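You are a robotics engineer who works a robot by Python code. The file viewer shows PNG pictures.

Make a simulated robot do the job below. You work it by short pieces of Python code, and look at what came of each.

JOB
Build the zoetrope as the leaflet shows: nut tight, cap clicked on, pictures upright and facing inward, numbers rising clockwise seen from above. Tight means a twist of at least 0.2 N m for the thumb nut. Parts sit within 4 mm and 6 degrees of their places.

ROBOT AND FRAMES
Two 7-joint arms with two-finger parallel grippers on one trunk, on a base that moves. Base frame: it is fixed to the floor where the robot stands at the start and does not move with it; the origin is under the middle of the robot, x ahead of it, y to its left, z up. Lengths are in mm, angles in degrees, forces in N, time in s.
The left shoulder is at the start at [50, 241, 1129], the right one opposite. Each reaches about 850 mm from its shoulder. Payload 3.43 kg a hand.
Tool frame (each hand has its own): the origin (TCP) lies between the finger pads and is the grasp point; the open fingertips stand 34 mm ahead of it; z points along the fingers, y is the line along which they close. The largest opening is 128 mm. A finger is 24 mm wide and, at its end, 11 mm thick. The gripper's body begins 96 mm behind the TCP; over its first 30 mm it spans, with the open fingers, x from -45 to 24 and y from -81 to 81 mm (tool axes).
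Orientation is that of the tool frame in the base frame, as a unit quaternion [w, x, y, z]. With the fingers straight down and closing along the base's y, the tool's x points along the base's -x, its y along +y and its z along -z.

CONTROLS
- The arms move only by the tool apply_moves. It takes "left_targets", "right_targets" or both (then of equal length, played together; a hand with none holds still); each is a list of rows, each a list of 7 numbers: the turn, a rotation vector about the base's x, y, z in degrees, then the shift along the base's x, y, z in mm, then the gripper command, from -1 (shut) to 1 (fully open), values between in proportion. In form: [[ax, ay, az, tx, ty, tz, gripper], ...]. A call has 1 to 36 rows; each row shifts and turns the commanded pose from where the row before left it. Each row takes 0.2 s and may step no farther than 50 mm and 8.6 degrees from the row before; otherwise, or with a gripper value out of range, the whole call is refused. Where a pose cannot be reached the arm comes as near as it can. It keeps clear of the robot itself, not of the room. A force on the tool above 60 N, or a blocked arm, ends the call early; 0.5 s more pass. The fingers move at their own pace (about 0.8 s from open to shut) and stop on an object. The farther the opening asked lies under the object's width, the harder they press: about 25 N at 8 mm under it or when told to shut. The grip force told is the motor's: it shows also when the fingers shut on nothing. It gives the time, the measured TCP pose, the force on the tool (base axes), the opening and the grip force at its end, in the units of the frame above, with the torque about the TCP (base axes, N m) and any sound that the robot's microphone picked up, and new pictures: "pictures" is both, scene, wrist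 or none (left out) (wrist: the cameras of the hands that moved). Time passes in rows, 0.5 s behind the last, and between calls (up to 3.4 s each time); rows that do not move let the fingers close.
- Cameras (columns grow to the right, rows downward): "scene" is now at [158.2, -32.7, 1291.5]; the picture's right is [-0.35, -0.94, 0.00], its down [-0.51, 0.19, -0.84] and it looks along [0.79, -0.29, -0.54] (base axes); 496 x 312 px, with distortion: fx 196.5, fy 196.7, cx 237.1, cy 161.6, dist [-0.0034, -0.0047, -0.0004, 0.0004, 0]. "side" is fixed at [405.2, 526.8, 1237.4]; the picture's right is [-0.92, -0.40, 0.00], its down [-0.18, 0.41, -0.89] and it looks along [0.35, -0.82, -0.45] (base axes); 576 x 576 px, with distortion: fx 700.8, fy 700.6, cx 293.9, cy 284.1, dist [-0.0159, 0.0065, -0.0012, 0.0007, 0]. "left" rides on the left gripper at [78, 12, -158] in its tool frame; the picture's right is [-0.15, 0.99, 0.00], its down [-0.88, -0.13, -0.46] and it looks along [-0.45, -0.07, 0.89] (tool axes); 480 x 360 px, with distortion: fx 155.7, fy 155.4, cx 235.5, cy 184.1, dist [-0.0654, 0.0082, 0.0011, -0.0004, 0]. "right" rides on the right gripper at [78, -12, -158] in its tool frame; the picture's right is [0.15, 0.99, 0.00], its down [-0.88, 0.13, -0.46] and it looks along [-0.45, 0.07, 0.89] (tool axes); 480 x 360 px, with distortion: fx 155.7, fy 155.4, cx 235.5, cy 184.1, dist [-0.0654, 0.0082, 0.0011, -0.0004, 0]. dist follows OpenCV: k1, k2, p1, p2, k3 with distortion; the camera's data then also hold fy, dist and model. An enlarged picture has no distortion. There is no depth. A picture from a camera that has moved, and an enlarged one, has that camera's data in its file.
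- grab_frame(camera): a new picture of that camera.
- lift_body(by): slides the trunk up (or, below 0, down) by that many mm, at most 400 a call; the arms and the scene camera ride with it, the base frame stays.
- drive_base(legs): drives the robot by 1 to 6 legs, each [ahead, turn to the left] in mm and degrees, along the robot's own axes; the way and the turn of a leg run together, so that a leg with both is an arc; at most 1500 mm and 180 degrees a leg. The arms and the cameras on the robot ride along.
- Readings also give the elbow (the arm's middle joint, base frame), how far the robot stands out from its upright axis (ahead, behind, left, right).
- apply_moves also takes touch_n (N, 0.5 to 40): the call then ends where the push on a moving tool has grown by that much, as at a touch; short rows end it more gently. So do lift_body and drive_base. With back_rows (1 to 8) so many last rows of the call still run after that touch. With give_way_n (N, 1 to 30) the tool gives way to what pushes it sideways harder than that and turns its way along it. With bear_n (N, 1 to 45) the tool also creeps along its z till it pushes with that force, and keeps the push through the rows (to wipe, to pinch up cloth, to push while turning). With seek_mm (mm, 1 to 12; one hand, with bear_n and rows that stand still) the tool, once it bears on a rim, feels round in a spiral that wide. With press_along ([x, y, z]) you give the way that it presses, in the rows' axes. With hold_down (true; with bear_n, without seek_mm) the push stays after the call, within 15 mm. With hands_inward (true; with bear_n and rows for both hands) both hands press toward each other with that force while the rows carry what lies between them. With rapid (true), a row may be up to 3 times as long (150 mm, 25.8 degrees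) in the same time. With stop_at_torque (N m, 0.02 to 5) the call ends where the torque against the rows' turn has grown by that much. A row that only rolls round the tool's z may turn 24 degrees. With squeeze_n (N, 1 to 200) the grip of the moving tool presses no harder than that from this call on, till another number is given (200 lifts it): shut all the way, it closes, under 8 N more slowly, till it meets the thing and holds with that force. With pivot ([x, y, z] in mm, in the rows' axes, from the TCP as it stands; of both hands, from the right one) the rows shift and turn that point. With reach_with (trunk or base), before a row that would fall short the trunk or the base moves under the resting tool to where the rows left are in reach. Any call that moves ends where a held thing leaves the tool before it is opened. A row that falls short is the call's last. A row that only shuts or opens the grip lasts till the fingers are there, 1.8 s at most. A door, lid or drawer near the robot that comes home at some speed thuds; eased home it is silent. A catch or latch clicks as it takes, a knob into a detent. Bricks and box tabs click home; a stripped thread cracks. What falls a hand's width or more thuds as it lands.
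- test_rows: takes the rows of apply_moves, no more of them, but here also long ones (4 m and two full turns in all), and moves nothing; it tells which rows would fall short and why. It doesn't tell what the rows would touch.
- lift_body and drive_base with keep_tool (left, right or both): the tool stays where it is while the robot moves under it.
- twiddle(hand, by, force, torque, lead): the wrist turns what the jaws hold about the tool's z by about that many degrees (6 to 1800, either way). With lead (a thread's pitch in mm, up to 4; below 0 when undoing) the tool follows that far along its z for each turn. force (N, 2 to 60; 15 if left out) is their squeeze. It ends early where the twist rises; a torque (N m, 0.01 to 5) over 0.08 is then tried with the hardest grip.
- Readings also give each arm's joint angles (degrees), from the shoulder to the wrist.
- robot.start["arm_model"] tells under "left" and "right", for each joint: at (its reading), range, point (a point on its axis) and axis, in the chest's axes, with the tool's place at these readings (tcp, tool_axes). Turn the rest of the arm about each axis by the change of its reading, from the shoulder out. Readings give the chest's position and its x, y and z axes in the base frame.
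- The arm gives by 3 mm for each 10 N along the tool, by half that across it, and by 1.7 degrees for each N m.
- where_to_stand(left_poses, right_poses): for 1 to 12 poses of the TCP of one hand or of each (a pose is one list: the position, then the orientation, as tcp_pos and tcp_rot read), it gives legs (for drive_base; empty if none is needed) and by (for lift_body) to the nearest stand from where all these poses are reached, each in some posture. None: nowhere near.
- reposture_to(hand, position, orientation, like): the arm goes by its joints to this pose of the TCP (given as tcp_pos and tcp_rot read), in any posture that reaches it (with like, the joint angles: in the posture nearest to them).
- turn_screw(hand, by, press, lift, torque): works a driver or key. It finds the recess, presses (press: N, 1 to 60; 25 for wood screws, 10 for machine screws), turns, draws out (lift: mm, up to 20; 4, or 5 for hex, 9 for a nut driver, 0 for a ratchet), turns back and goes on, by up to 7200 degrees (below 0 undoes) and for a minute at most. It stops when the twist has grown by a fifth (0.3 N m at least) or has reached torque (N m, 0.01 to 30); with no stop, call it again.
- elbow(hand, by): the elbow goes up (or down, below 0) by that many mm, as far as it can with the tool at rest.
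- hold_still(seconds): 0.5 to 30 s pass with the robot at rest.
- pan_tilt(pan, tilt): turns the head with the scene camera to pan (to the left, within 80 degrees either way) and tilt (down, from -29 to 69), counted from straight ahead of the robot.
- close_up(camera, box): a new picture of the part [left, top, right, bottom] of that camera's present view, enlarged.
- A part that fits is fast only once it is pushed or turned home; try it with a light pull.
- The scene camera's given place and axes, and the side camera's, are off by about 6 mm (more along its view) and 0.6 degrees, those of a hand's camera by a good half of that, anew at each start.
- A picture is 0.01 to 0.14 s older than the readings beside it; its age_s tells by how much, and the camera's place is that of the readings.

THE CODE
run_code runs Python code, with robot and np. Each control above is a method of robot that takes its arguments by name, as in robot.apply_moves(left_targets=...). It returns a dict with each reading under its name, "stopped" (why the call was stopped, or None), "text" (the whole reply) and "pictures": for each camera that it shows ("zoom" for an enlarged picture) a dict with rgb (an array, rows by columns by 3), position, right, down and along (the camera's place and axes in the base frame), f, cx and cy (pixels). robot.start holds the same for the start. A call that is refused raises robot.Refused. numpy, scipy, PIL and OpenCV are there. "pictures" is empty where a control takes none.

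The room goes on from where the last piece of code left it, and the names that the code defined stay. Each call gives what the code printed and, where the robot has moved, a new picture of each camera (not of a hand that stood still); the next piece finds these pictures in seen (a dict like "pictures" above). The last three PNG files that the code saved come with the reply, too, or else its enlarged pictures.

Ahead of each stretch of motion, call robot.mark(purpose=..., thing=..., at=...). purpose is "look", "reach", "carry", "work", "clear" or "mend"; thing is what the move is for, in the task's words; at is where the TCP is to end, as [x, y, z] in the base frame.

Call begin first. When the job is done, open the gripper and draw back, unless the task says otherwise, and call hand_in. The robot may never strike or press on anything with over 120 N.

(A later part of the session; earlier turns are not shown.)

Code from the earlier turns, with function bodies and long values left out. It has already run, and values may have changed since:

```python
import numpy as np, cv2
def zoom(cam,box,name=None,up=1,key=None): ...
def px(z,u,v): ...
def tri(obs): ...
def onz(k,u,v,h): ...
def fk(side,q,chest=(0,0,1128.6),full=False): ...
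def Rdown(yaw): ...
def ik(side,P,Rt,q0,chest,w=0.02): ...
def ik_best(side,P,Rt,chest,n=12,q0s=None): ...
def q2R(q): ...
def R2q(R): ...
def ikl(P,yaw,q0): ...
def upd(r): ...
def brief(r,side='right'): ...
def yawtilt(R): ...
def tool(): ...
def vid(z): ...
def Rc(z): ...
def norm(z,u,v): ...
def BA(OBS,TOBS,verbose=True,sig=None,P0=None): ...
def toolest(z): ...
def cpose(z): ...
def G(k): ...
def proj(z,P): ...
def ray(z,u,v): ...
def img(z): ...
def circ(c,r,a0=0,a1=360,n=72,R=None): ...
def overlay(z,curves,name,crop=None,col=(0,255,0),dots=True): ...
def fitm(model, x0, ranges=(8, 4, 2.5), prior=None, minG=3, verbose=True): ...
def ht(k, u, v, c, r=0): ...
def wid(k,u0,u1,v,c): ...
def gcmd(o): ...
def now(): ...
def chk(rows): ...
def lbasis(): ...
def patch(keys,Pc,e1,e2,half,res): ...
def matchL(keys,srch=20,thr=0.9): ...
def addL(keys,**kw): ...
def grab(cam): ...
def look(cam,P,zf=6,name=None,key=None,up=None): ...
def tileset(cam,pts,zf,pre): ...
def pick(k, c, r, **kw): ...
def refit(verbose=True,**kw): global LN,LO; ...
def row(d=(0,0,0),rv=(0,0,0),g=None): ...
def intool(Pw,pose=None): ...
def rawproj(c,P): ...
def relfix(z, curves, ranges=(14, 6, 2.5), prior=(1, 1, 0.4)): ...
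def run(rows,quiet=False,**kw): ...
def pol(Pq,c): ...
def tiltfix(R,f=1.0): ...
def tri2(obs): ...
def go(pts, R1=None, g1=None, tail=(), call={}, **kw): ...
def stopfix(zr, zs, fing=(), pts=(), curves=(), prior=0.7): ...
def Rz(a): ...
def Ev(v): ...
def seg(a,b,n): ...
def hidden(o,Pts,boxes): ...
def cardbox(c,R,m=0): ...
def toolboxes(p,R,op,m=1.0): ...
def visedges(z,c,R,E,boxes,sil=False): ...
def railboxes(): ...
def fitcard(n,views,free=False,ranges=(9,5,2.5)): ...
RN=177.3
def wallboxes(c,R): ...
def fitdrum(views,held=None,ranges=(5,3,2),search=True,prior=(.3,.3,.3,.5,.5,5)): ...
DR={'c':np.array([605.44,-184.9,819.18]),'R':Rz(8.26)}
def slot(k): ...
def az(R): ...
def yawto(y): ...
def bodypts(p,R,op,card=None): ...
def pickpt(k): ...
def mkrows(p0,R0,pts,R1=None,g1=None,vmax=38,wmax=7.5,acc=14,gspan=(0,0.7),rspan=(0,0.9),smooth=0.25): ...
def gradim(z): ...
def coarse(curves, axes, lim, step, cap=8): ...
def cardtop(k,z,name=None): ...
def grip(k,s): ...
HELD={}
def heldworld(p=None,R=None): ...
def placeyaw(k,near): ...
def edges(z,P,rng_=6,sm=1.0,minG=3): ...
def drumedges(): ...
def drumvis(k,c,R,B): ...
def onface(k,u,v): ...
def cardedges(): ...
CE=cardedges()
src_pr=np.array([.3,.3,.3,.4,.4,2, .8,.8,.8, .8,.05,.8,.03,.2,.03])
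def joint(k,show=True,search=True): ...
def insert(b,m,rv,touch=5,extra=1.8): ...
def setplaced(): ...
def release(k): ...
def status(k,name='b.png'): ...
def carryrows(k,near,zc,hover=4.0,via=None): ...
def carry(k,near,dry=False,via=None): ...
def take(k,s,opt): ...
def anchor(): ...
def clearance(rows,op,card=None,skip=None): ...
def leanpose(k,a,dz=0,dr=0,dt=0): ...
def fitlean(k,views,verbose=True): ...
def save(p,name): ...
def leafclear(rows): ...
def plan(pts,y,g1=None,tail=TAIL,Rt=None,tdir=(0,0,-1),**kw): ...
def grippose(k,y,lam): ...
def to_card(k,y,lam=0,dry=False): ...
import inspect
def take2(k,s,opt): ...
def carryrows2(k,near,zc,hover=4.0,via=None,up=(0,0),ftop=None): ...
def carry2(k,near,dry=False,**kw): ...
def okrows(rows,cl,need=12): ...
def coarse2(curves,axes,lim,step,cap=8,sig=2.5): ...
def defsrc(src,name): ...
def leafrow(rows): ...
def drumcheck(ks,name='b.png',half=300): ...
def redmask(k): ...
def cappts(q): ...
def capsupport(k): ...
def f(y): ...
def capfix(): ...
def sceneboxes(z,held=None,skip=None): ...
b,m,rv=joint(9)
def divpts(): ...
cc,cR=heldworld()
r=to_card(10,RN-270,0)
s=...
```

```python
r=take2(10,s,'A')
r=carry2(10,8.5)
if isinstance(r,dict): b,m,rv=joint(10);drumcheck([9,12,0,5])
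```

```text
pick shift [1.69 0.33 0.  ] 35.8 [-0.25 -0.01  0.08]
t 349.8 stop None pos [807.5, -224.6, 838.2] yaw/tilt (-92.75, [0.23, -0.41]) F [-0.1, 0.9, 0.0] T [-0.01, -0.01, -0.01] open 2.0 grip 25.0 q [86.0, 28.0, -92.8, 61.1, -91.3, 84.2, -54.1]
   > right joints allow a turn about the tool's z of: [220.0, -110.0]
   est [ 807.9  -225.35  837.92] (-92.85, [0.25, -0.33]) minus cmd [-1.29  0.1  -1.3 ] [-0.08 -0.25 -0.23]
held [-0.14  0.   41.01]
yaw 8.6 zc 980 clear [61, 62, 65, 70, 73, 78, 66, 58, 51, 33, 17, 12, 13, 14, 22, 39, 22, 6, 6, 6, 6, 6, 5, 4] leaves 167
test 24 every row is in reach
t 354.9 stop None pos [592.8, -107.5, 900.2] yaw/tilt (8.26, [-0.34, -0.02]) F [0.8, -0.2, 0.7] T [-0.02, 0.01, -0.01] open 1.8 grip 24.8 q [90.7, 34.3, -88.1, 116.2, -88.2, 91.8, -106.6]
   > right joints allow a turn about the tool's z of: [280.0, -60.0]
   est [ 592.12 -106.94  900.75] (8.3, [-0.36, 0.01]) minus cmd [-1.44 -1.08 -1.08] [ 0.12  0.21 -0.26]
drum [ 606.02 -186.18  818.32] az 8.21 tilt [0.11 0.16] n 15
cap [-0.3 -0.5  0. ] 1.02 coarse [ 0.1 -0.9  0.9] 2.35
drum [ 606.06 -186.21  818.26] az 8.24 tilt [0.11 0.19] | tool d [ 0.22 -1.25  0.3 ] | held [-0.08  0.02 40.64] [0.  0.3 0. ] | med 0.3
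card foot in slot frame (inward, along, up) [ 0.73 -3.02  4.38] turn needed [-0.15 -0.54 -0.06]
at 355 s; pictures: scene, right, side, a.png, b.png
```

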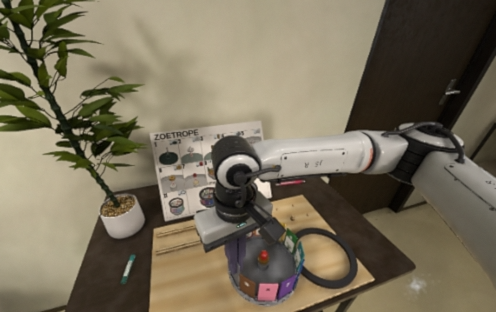

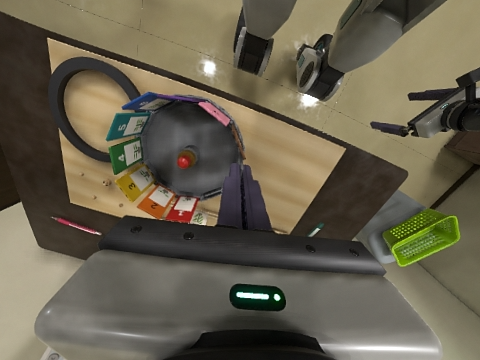

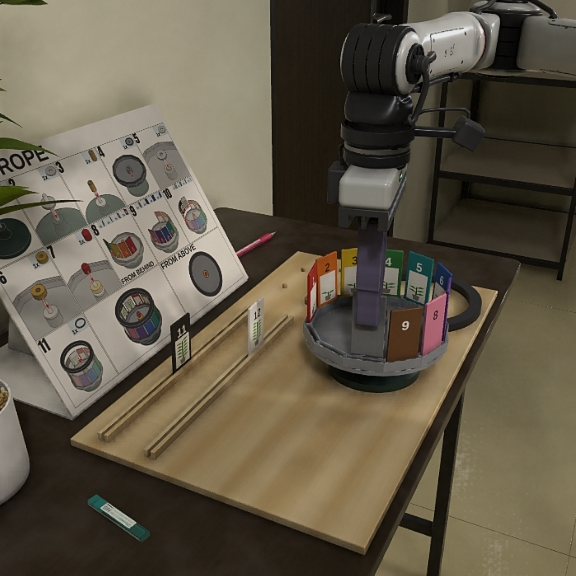

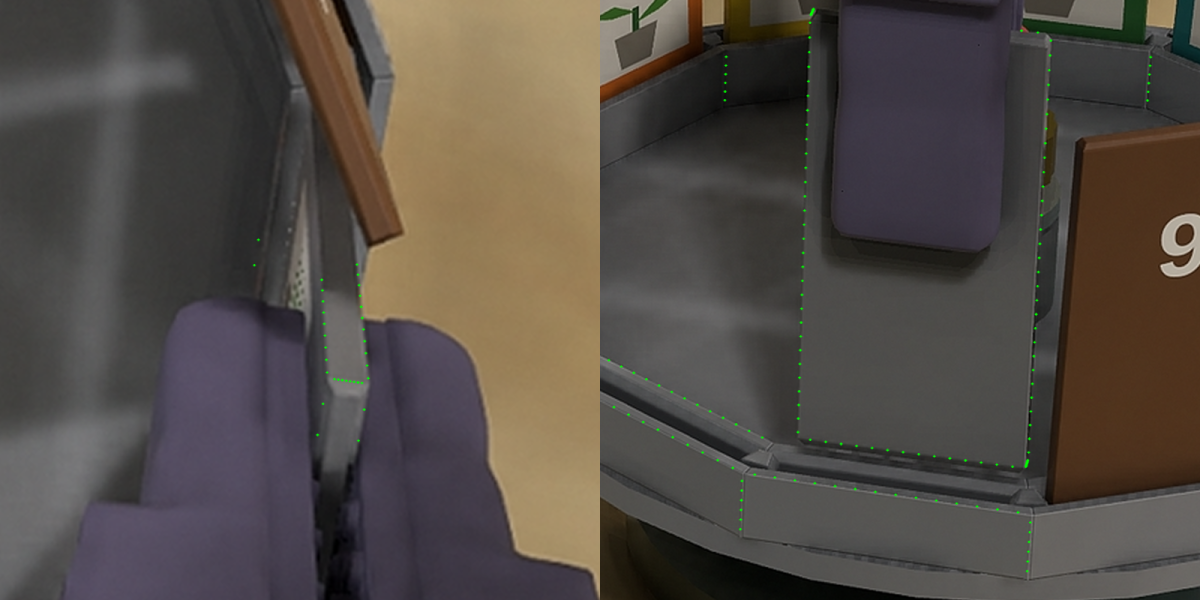

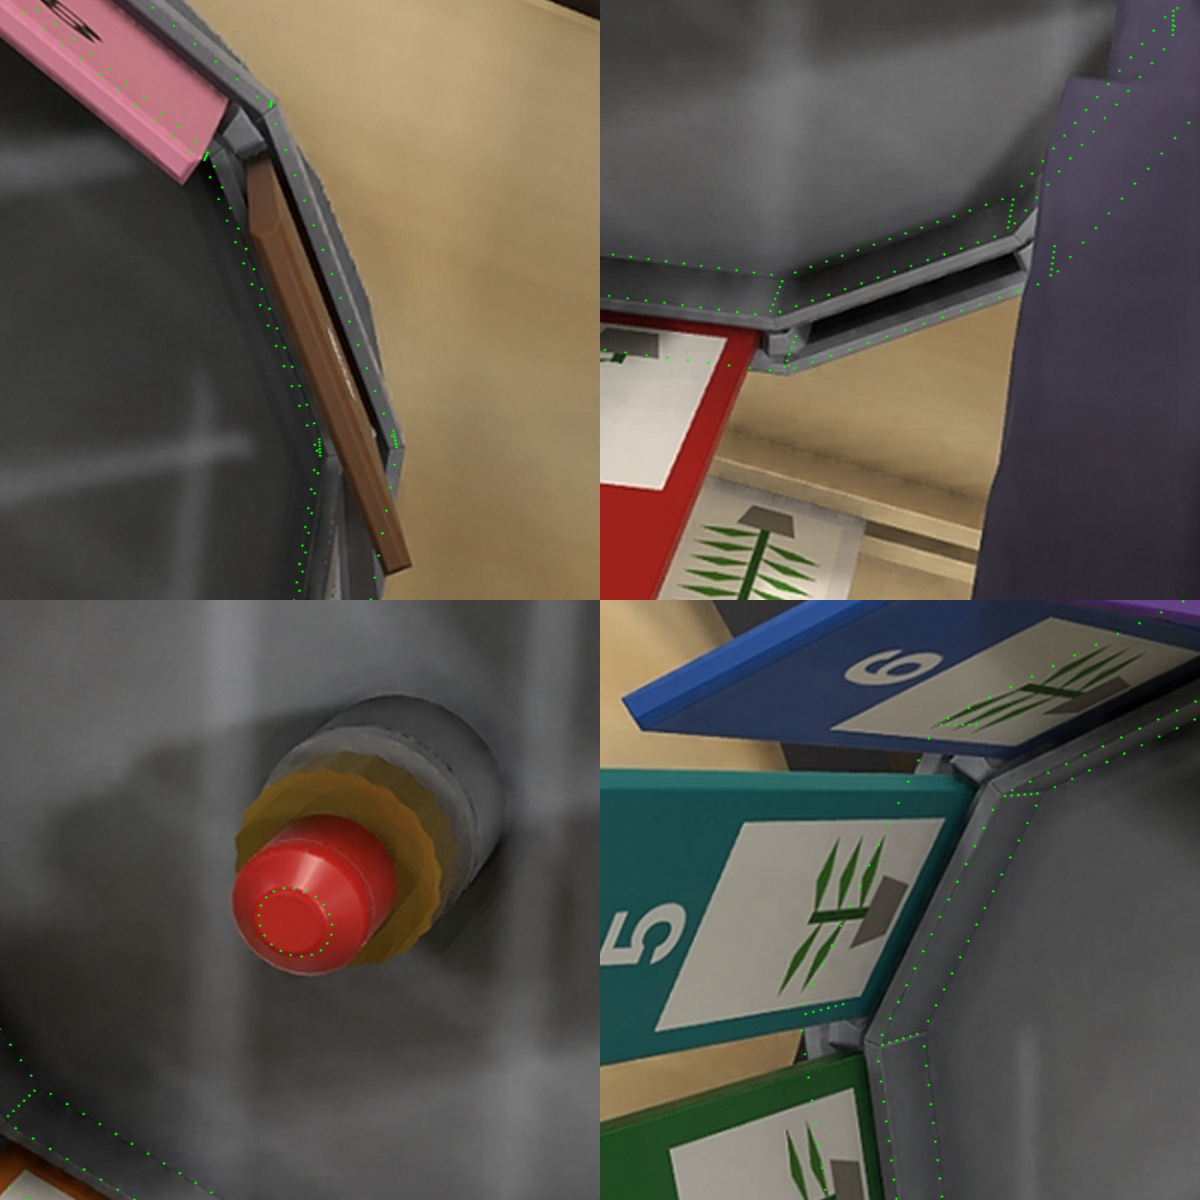

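```python
def anchor():
    a=az(DR['R']);DR['c']=np.array([605.4,-184.6,818.95]);DR['R']=Rz(a)
defsrc(inspect.getsource(joint).replace("prior=(.15,.15,.3,.3,.3,5)","prior=(.02,.02,.02,.02,.02,5)").replace("    m,Rs=slot(k)\n    look(","    anchor();setplaced();m,Rs=slot(k)\n    look(",1),'<joint4>')
defsrc(inspect.getsource(status).replace("prior=(.15,.15,.3,.5,.5,5)","prior=(.02,.02,.02,.02,.02,5)"),'<status2>')
src_pr[:5]=[0.06,0.06,0.06,0.06,0.06]
HELD['c']=np.array([-0.1,0,40.3]);HELD['R']=Rdown(RN-270).T@Rz(RN)
b,m,rv=joint(10);drumcheck([9,12,0,5])
```

```text
drum [ 605.58 -184.92  818.96] az 8.15 tilt [ 0.07 -0.  ] n 23
cap [-0.3 -0.5  0. ] 1.01 coarse [ 0.1 -0.8 -0.1] 2.14
drum [ 605.58 -184.91  818.93] az 8.20 tilt [0.08 0.04] | tool d [ 0.3  -0.81 -0.15] | held [ 0.13 -0.01 39.95] [ 0.    0.26 -0.  ] | med 0.32
card foot in slot frame (inward, along, up) [ 1.68 -2.81  3.76] turn needed [-0.01 -0.54 -0.1 ]
at 355 s; pictures: a.png, b.png
```

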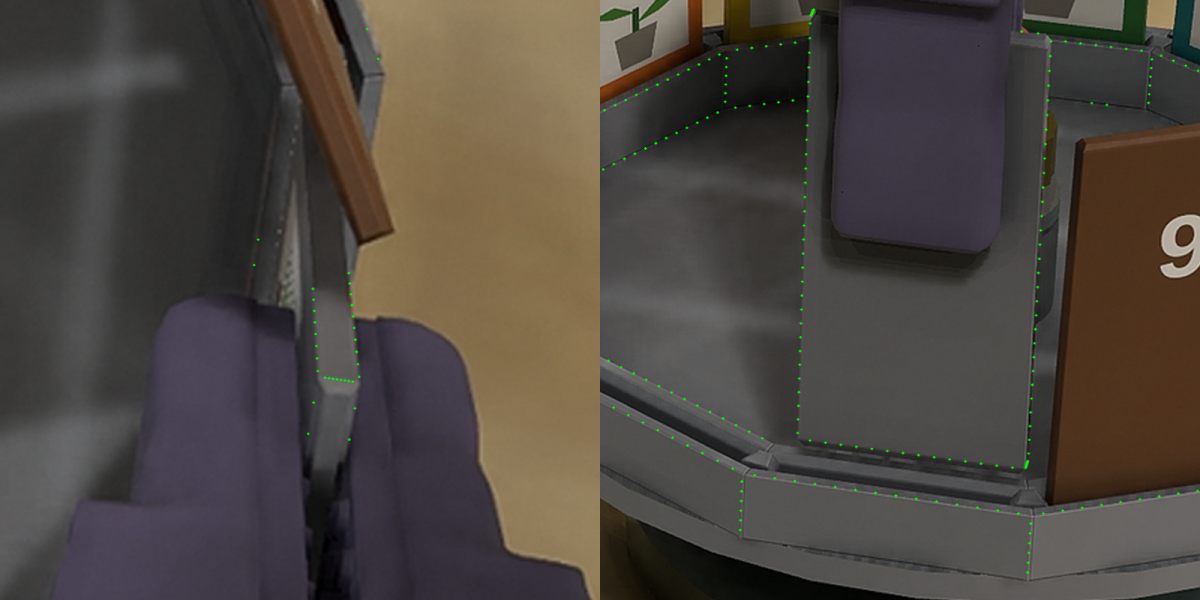

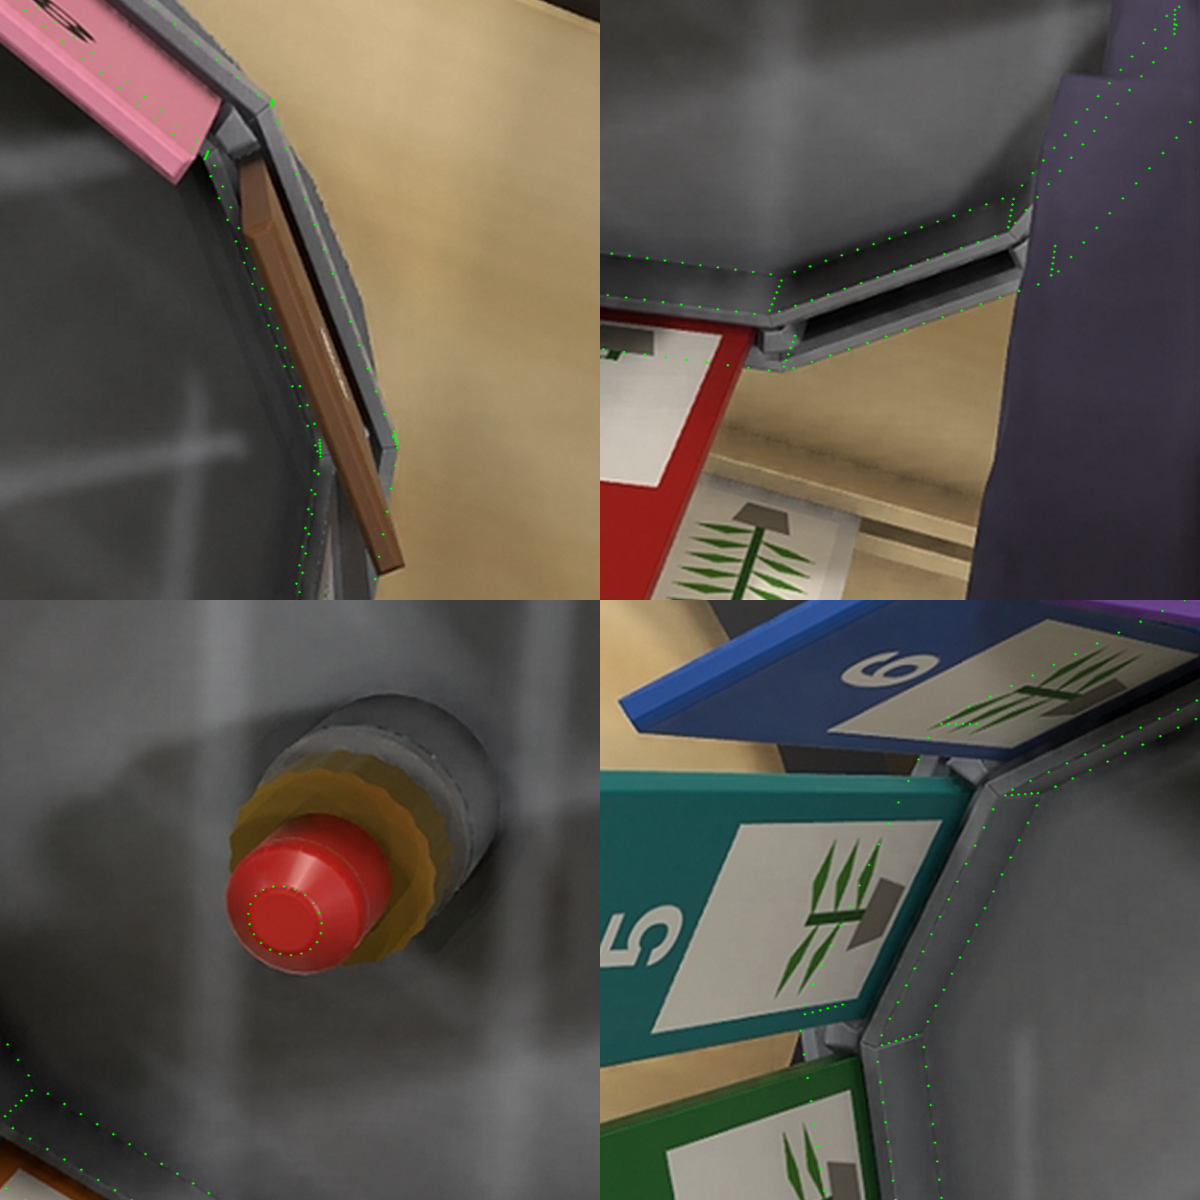

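```python
r=insert(b,m,rv)
look('side',m+[0,0,30],5,'a.png','c_s2')
```

```text
t 357.2 stop None pos [594.2, -104.4, 883.6] yaw/tilt (8.38, [0.37, -0.32]) F [-0.3, 0.2, 1.8] T [-0.03, -0.03, -0.01] open 1.8 grip 24.8 q [89.0, 33.7, -89.5, 115.8, -91.0, 90.5, -106.3]
   > right joints allow a turn about the tool's z of: [280.0, -60.0]
   est [ 595.1  -104.15  883.99] (8.29, [0.28, -0.19]) minus cmd [-0.56 -0.35 -0.28] [-0.08 -0.1  -0.18]
went down 16.6 of 15.8
at 357 s; pictures: scene, right, side, a.png
```

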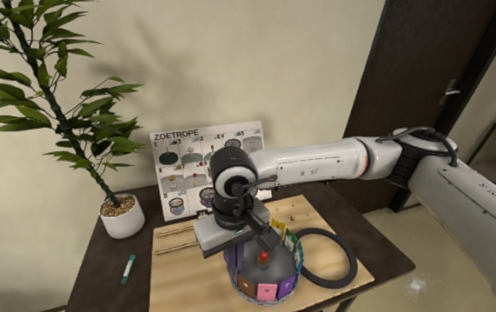

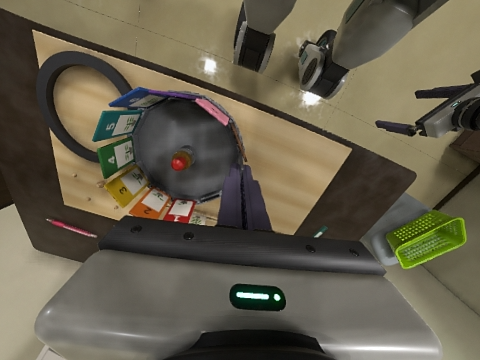

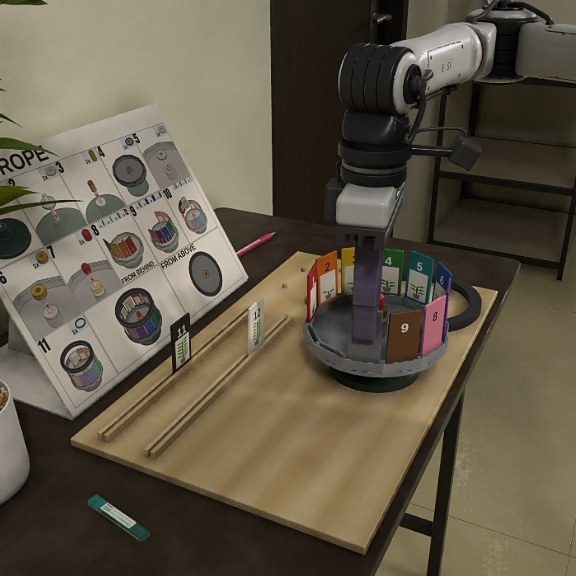

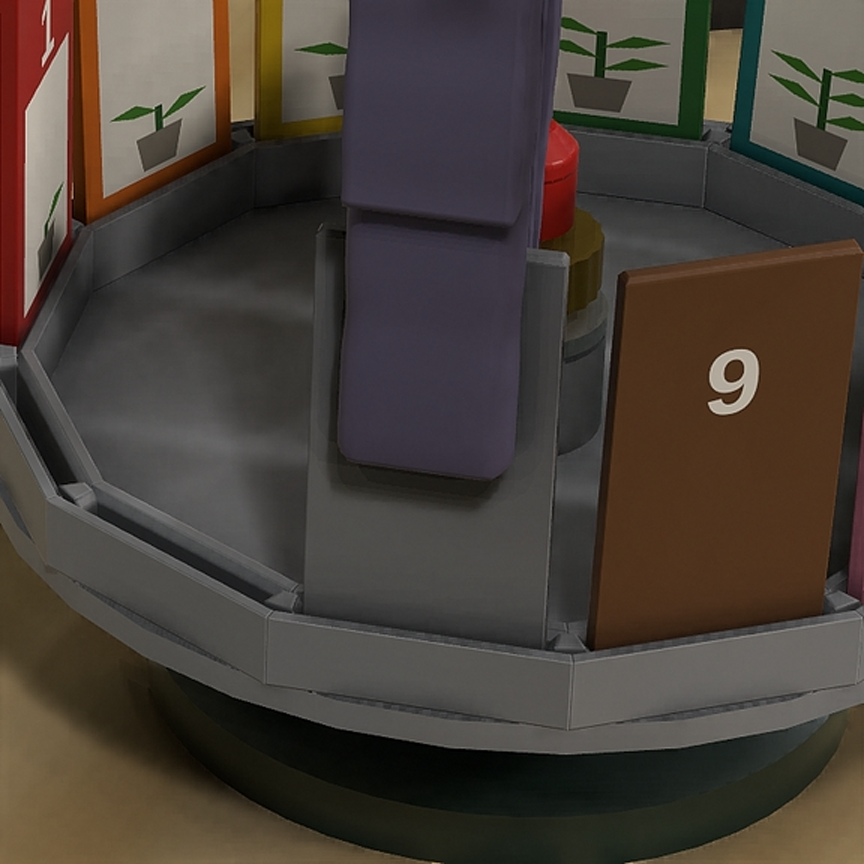

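```python
release(10)
r=to_card(11,RN-270,0)
if r: anchor();s=status(11)
```

```text
zc 940 clear [5, 5, 5, 13, 20, 21, 29, 41, 43, 48, 58, 60, 53, 49, 44, 28] leaves 29
test 20 every row is in reach
t 362.4 stop None pos [814.5, -76.5, 873.1] yaw/tilt (-92.59, [0.16, -0.0]) F [0.6, 0.0, -0.3] T [0.0, 0.03, -0.02] open 15.9 grip 0.0 q [88.6, 6.2, -90.8, 47.3, -90.6, 88.4, -46.5]
   > right joints allow a turn about the tool's z of: [220.0, -120.0]
   est [813.79 -76.82 874.15] (-92.56, [0.16, -0.11]) minus cmd [-0.77 -0.73 -0.85] [-0.11 -0.16  0.14]
card 11 offset [-0.64 -0.87 -0.02]
drum [ 605.4  -184.61  819.2 ] az 7.67 tilt [ 0.1  -0.01] n 23
at 362 s; pictures: scene, right, side, b.png
```

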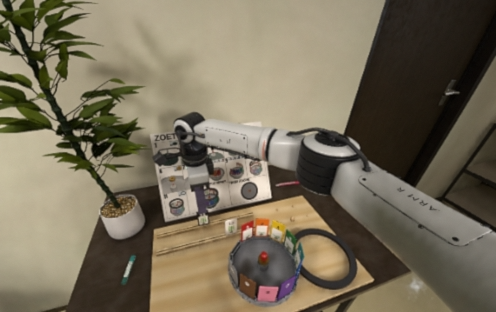

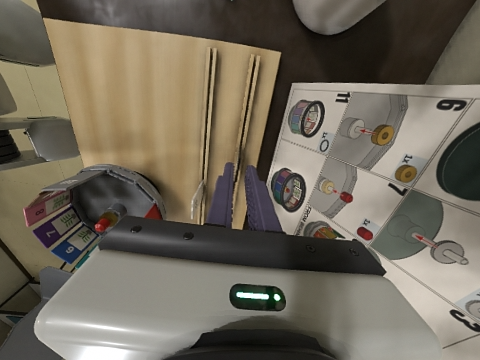

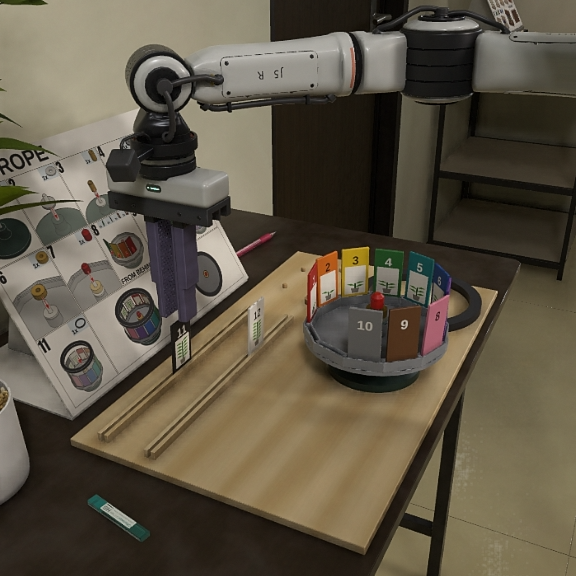

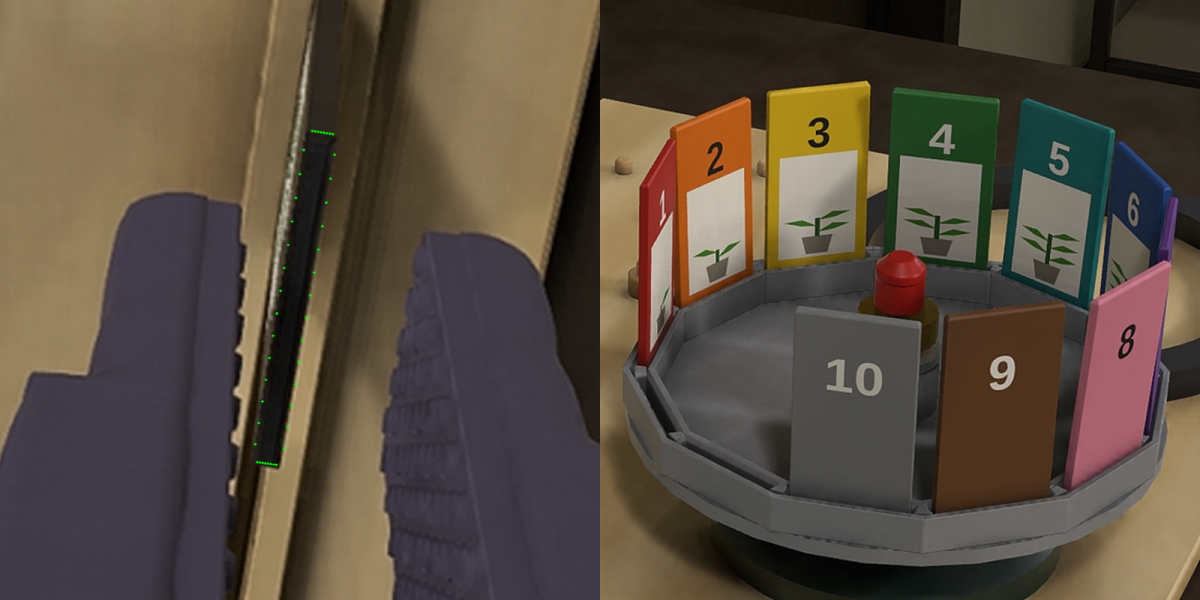

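```python
r=take2(11,s,'A')
r=carry2(11,-21.5)
if isinstance(r,dict): b,m,rv=joint(11);drumcheck([10,1,0,6])
```

```text
pick shift [ 0.13 -0.14  0.  ] 36.6 [ 0.07  0.1  -0.08]
t 364.2 stop None pos [815.9, -74.9, 837.7] yaw/tilt (-92.92, [-0.08, -0.08]) F [0.2, -0.5, 0.4] T [0.01, -0.1, 0.05] open 2.1 grip 25.0 q [85.2, 5.3, -91.8, 45.1, -91.8, 85.2, -47.3]
   > right joints allow a turn about the tool's z of: [220.0, -120.0]
   est [814.42 -74.09 837.95] (-92.97, [-0.06, -0.06]) minus cmd [-0.27  2.14 -0.41] [-0.13 -0.04 -0.19]
held [-2.25  0.   40.77]
yaw -22.3 zc 935 clear [63, 64, 67, 71, 71, 57, 43, 35, 34, 38, 43, 28, 7, 6, 6, 6, 5, 4] leaves 28
test 18 every row is in reach
t 367.9 stop None pos [633.7, -110.9, 900.2] yaw/tilt (-22.26, [-0.18, 0.27]) F [0.2, 0.6, -0.1] T [0.01, 0.01, -0.01] open 2.0 grip 24.6 q [90.4, 33.1, -88.6, 107.4, -88.9, 91.4, -83.5]
   > right joints allow a turn about the tool's z of: [250.0, -80.0]
   est [ 634.23 -111.24  902.1 ] (-22.39, [-0.24, 0.33]) minus cmd [ 0.45 -1.48  0.18] [ 0.32  0.15 -0.06]
drum [ 605.4  -184.99  818.96] az 8.12 tilt [ 0.14 -0.01] n 17
cap [-1.   0.3  0. ] 0.99 coarse [-0.2 -0.  -2.3] 1.77
drum [ 605.39 -184.98  818.95] az 8.09 tilt [0.13 0.01] | tool d [-0.64 -0.31 -2.4 ] | held [-0.54 -0.   40.99] [-0.    0.12  0.  ] | med 0.28
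card foot in slot frame (inward, along, up) [ 1.06 -1.26  1.85] turn needed [-0.39 -0.23  0.48]
at 368 s; pictures: scene, right, side, a.png, b.png
```

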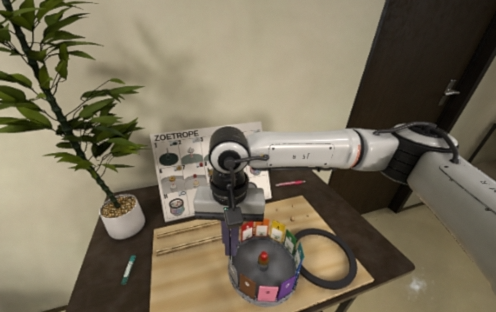

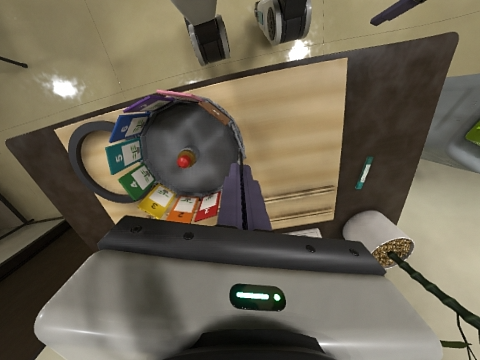

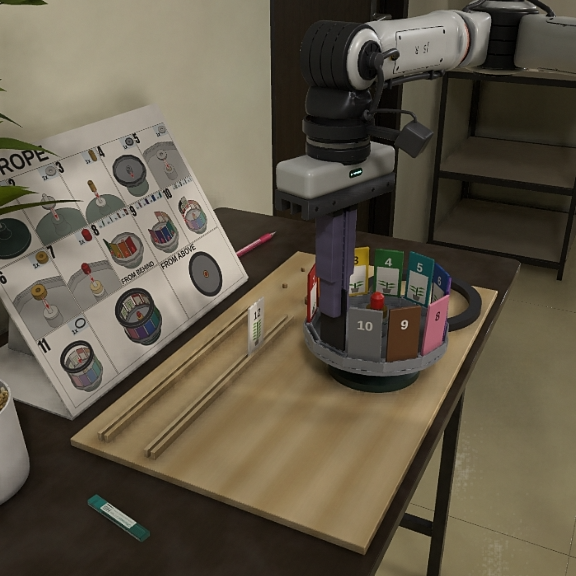

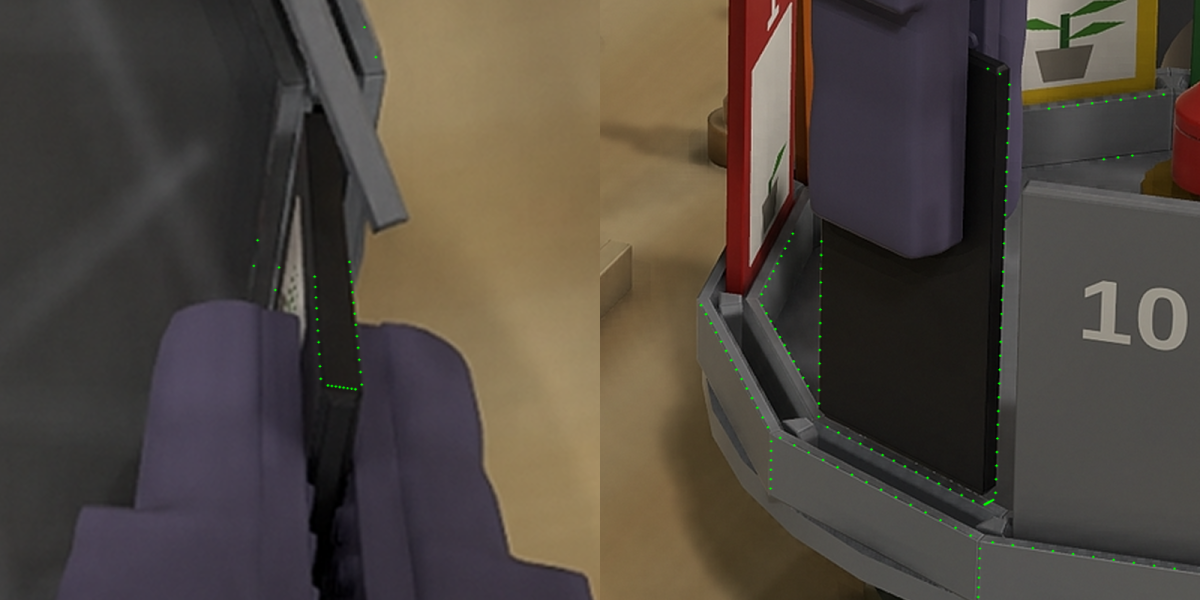

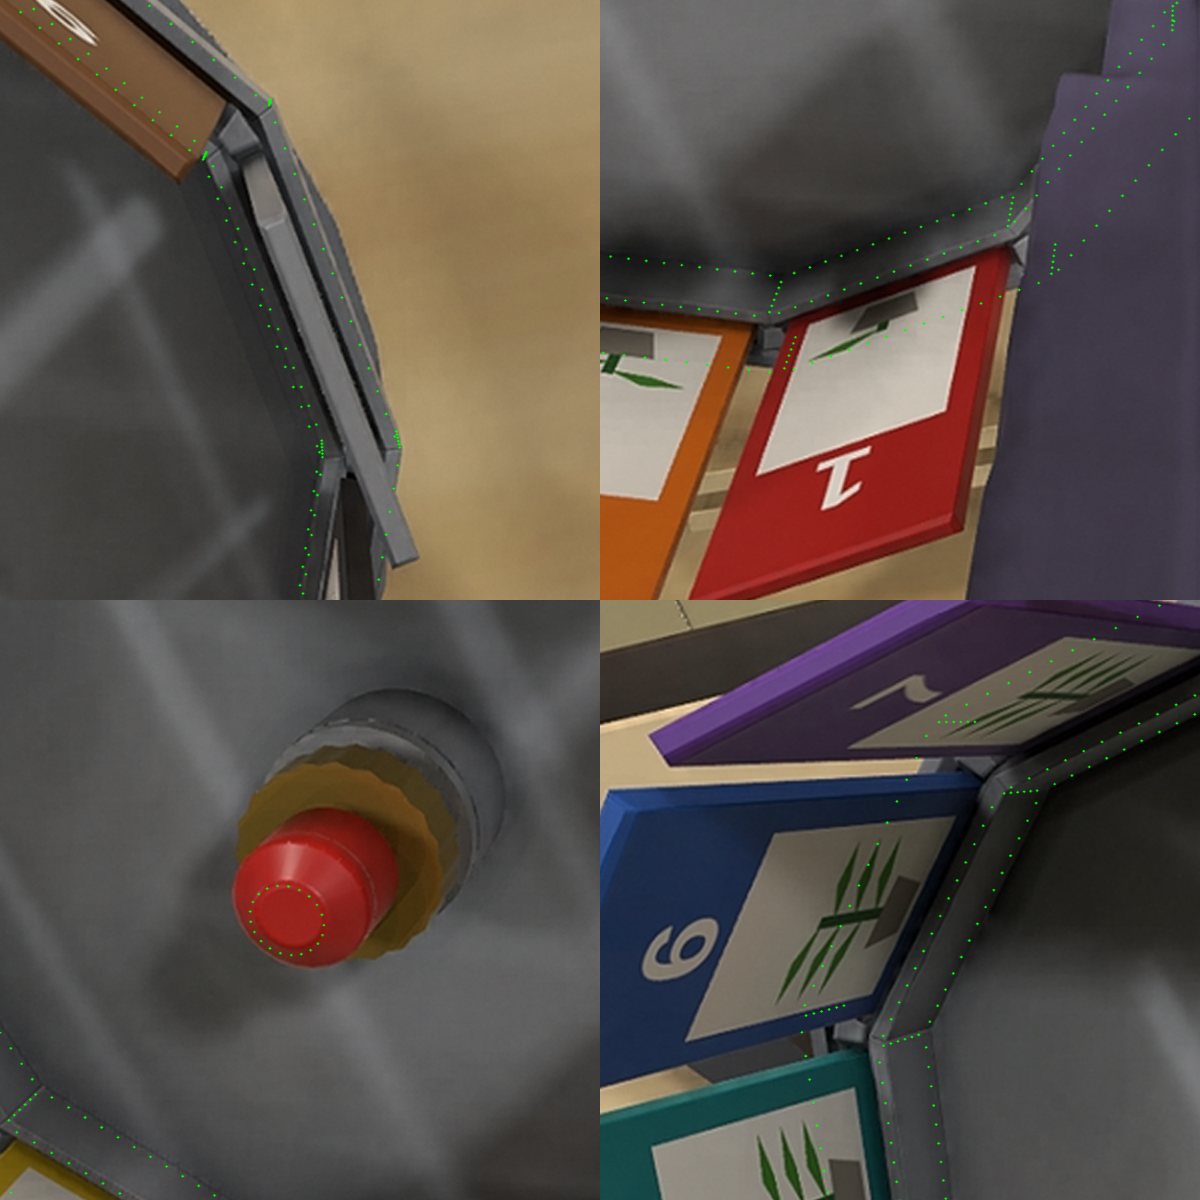

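```python
HELD['c']=np.array([-0.8,0,39.2]);HELD['R']=Rdown(RN-270).T@Rz(RN)
b,m,rv=joint(11)
```

```text
drum [ 605.31 -184.61  819.21] az 8.14 tilt [ 0.13 -0.01] n 19
cap [-1.   0.3  0. ] 1.03 coarse [-0.7 -0.8 -2.5] 2.09
drum [ 605.27 -184.61  819.2 ] az 8.10 tilt [0.11 0.01] | tool d [-0.5  -0.72 -1.9 ] | held [-0.54 -0.01 39.87] [-0.    0.06 -0.  ] | med 0.26
card foot in slot frame (inward, along, up) [ 1.7  -0.67  3.21] turn needed [-0.36 -0.19  0.49]
at 368 s; pictures: a.png
```

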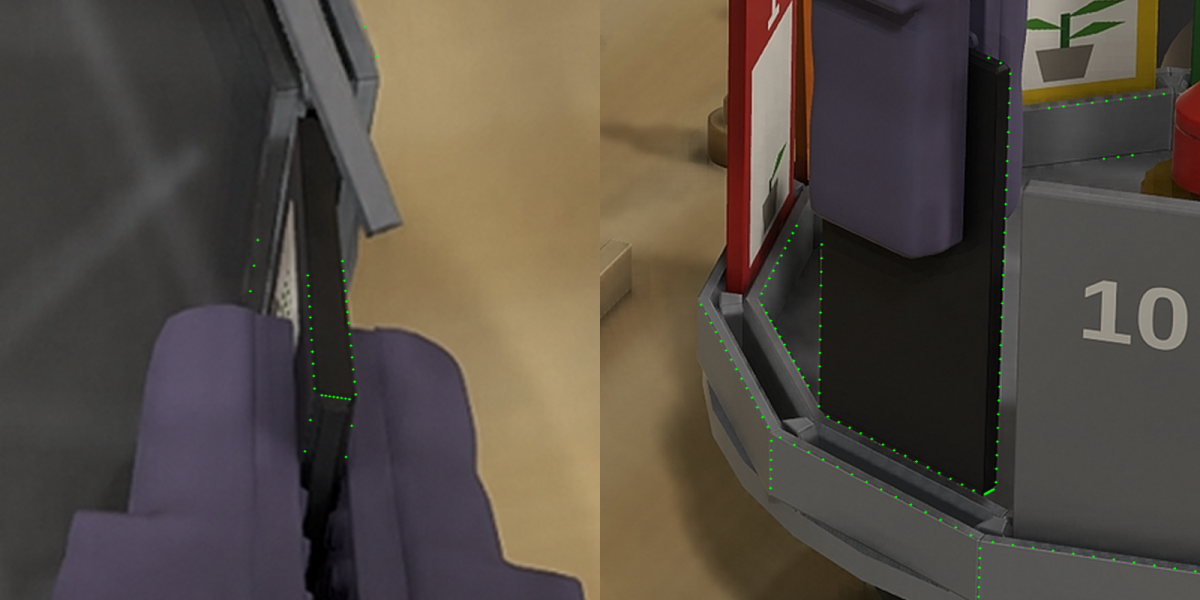

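```python
b=m+slot(11)[1]@[1.3,-1.0,3.4]
r=insert(b,m,rv)
look('side',m+[0,0,30],5,'a.png','c_s2')
```

```text
t 370.2 stop None pos [634.2, -109.5, 884.9] yaw/tilt (-22.01, [0.02, 0.11]) F [-0.2, 0.3, 1.3] T [0.04, 0.01, 0.01] open 2.0 grip 25.2 q [88.9, 32.8, -89.7, 107.5, -91.0, 89.9, -83.5]
   > right joints allow a turn about the tool's z of: [250.0, -80.0]
   est [ 633.59 -110.01  884.35] (-21.99, [0.1, 0.15]) minus cmd [-1.44 -1.37 -0.37] [ 0.36 -0.08 -0.05]
went down 15.9 of 15.4
at 370 s; pictures: scene, right, side, a.png
```

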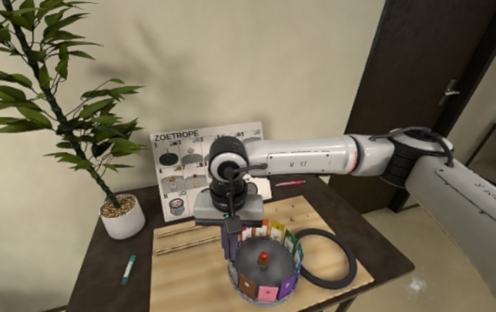

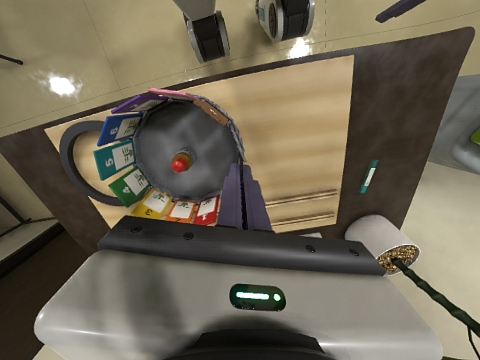

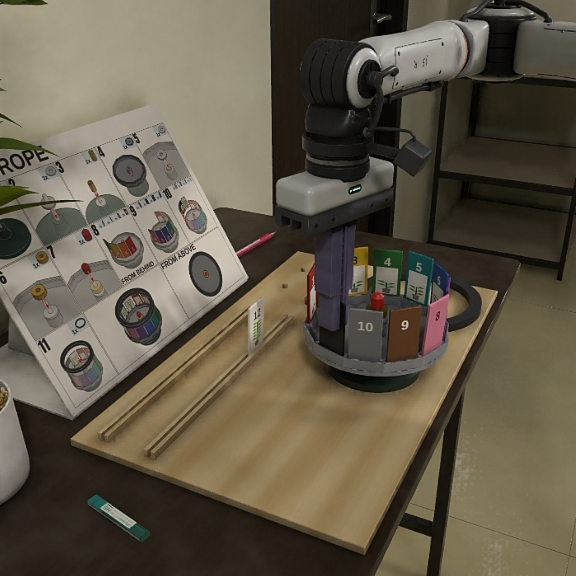

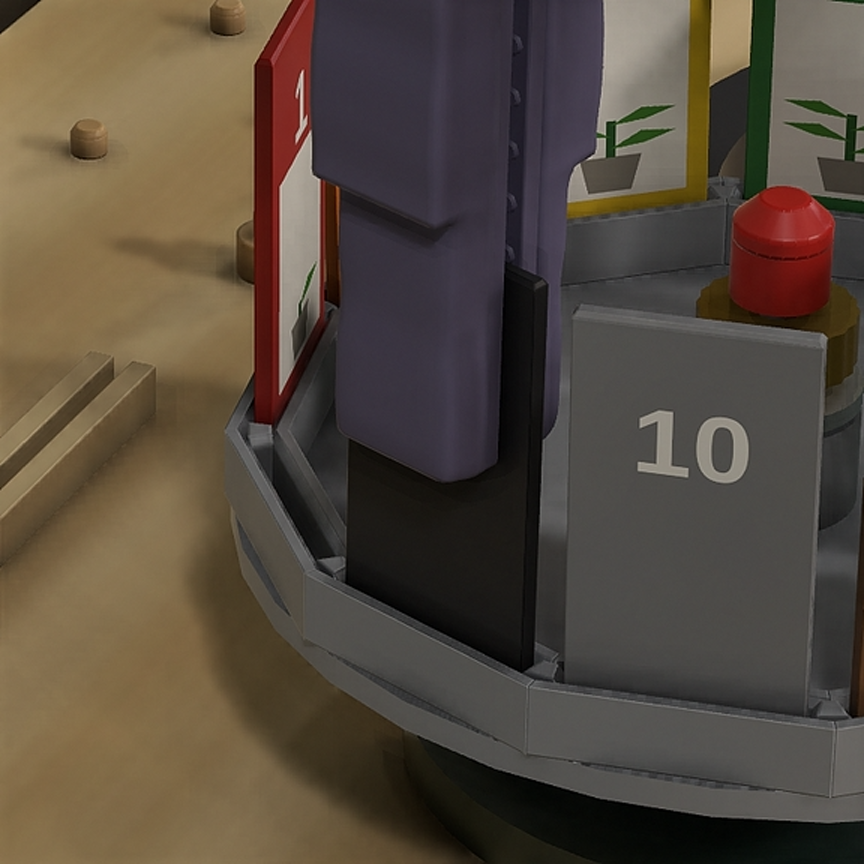

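```python
release(11)
r=to_card(12,RN-270,0)
if r: anchor();s=status(12)
```

```text
zc 940 clear [5, 5, 5, 12, 17, 16, 13, 12, 16, 24, 36, 27] leaves 119
test 16 every row is in reach
t 374.4 stop None pos [750.8, -148.9, 874.5] yaw/tilt (-93.16, [-0.08, 0.08]) F [0.5, 0.7, 0.8] T [0.01, 0.0, -0.01] open 15.9 grip 0.0 q [88.8, 28.1, -91.0, 79.0, -90.5, 88.2, -36.1]
   > right joints allow a turn about the tool's z of: [200.0, -130.0]
   est [ 750.77 -150.7   874.51] (-93.11, [-0.07, 0.12]) minus cmd [-0.48 -1.52 -0.49] [ 0.12  0.07 -0.41]
card 12 offset [-0.91 -0.26 -0.03]
drum [ 605.35 -184.83  818.95] az 8.59 tilt [0.07 0.01] n 18
at 374 s; pictures: scene, right, side, b.png
```

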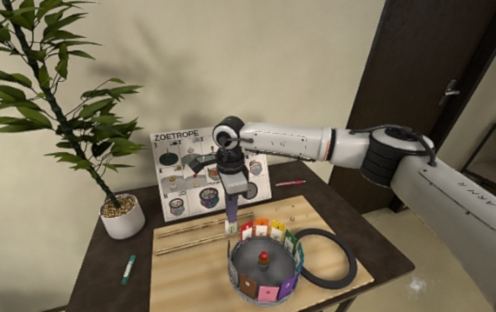

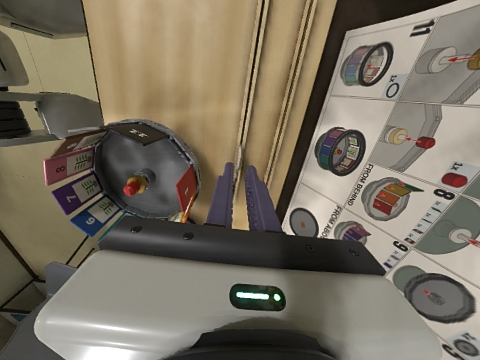

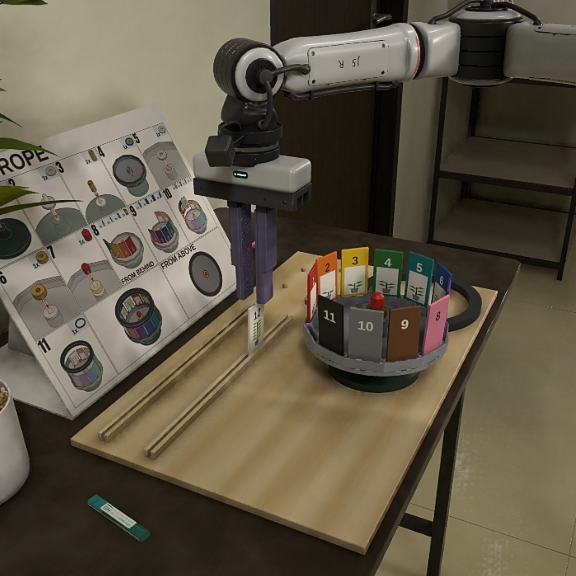

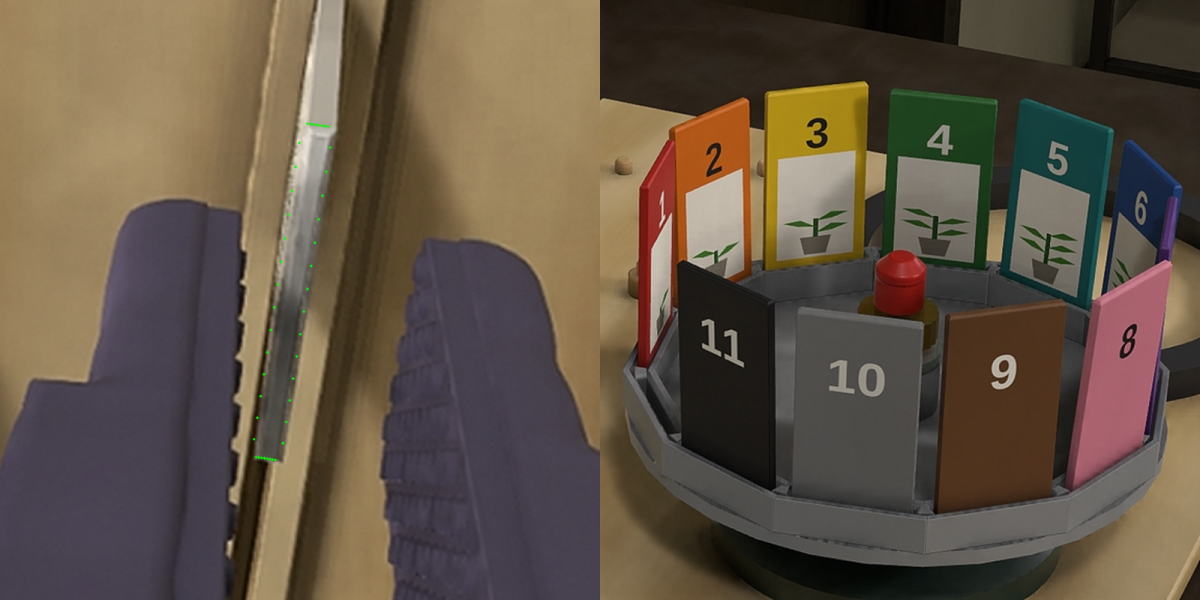

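```python
r=take2(12,s,'A')
HELD['c']=np.array([0.5*HELD['c'][0]-0.1,0,39.8])
defsrc(inspect.getsource(carryrows2).replace("ftop=None)","ff=(0,0,0))").replace("-Rt@HELD['c'];p=","-Rt@HELD['c']+ff;p="),'<cr3>')
r=carry2(12,-51.5,ff=(0.5,1.6,0.6))
if isinstance(r,dict): b,m,rv=joint(12);drumcheck([11,2,0,7])
```

```text
pick shift [-0.43  1.26  0.  ] 37.0 [-0.07 -0.04  0.25]
t 376.0 stop None pos [751.0, -148.3, 838.4] yaw/tilt (-92.59, [0.24, 0.08]) F [1.3, 0.9, 1.8] T [0.0, -0.03, -0.01] open 2.1 grip 24.7 q [85.5, 27.6, -92.5, 78.5, -93.3, 84.5, -36.4]
   > right joints allow a turn about the tool's z of: [210.0, -130.0]
   est [ 751.11 -149.41  837.63] (-92.59, [0.33, 0.0]) minus cmd [ 0.29 -1.49 -0.36] [ 0.07 -0.29 -0.13]
held [-0.51  0.   40.43]
yaw -51.4 zc 985 clear [47, 47, 47, 48, 54, 62, 51, 36, 27, 20, 6, 6, 6, 6, 6, 5, 5] leaves 119
test 17 every row is in reach
t 379.7 stop None pos [666.1, -132.9, 903.0] yaw/tilt (-51.59, [-0.31, 0.15]) F [0.0, -0.5, -0.1] T [0.0, 0.01, 0.0] open 1.7 grip 25.3 q [91.2, 34.4, -88.8, 100.9, -88.4, 91.6, -61.9]
   > right joints allow a turn about the tool's z of: [230.0, -110.0]
   est [ 666.93 -134.33  902.81] (-51.6, [-0.29, 0.19]) minus cmd [-1.28 -1.28  1.55] [ 0.2   0.22 -0.19]
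drum [ 605.39 -184.6   819.02] az 8.62 tilt [ 0.16 -0.01] n 16
cap [0.3 1.1 0. ] 0.98 coarse [ 0.6  0.3 -0.9] 2.07
drum [ 605.39 -184.6   819.02] az 8.46 tilt [ 0.15 -0.02] | tool d [ 0.32  0.34 -0.28] | held [-0.63 -0.01 40.52] [-0.   -0.02 -0.  ] | med 0.25
card foot in slot frame (inward, along, up) [ 0.24 -0.97  5.15] turn needed [-0.16 -0.12  0.06]
at 380 s; pictures: scene, right, side, a.png, b.png
```

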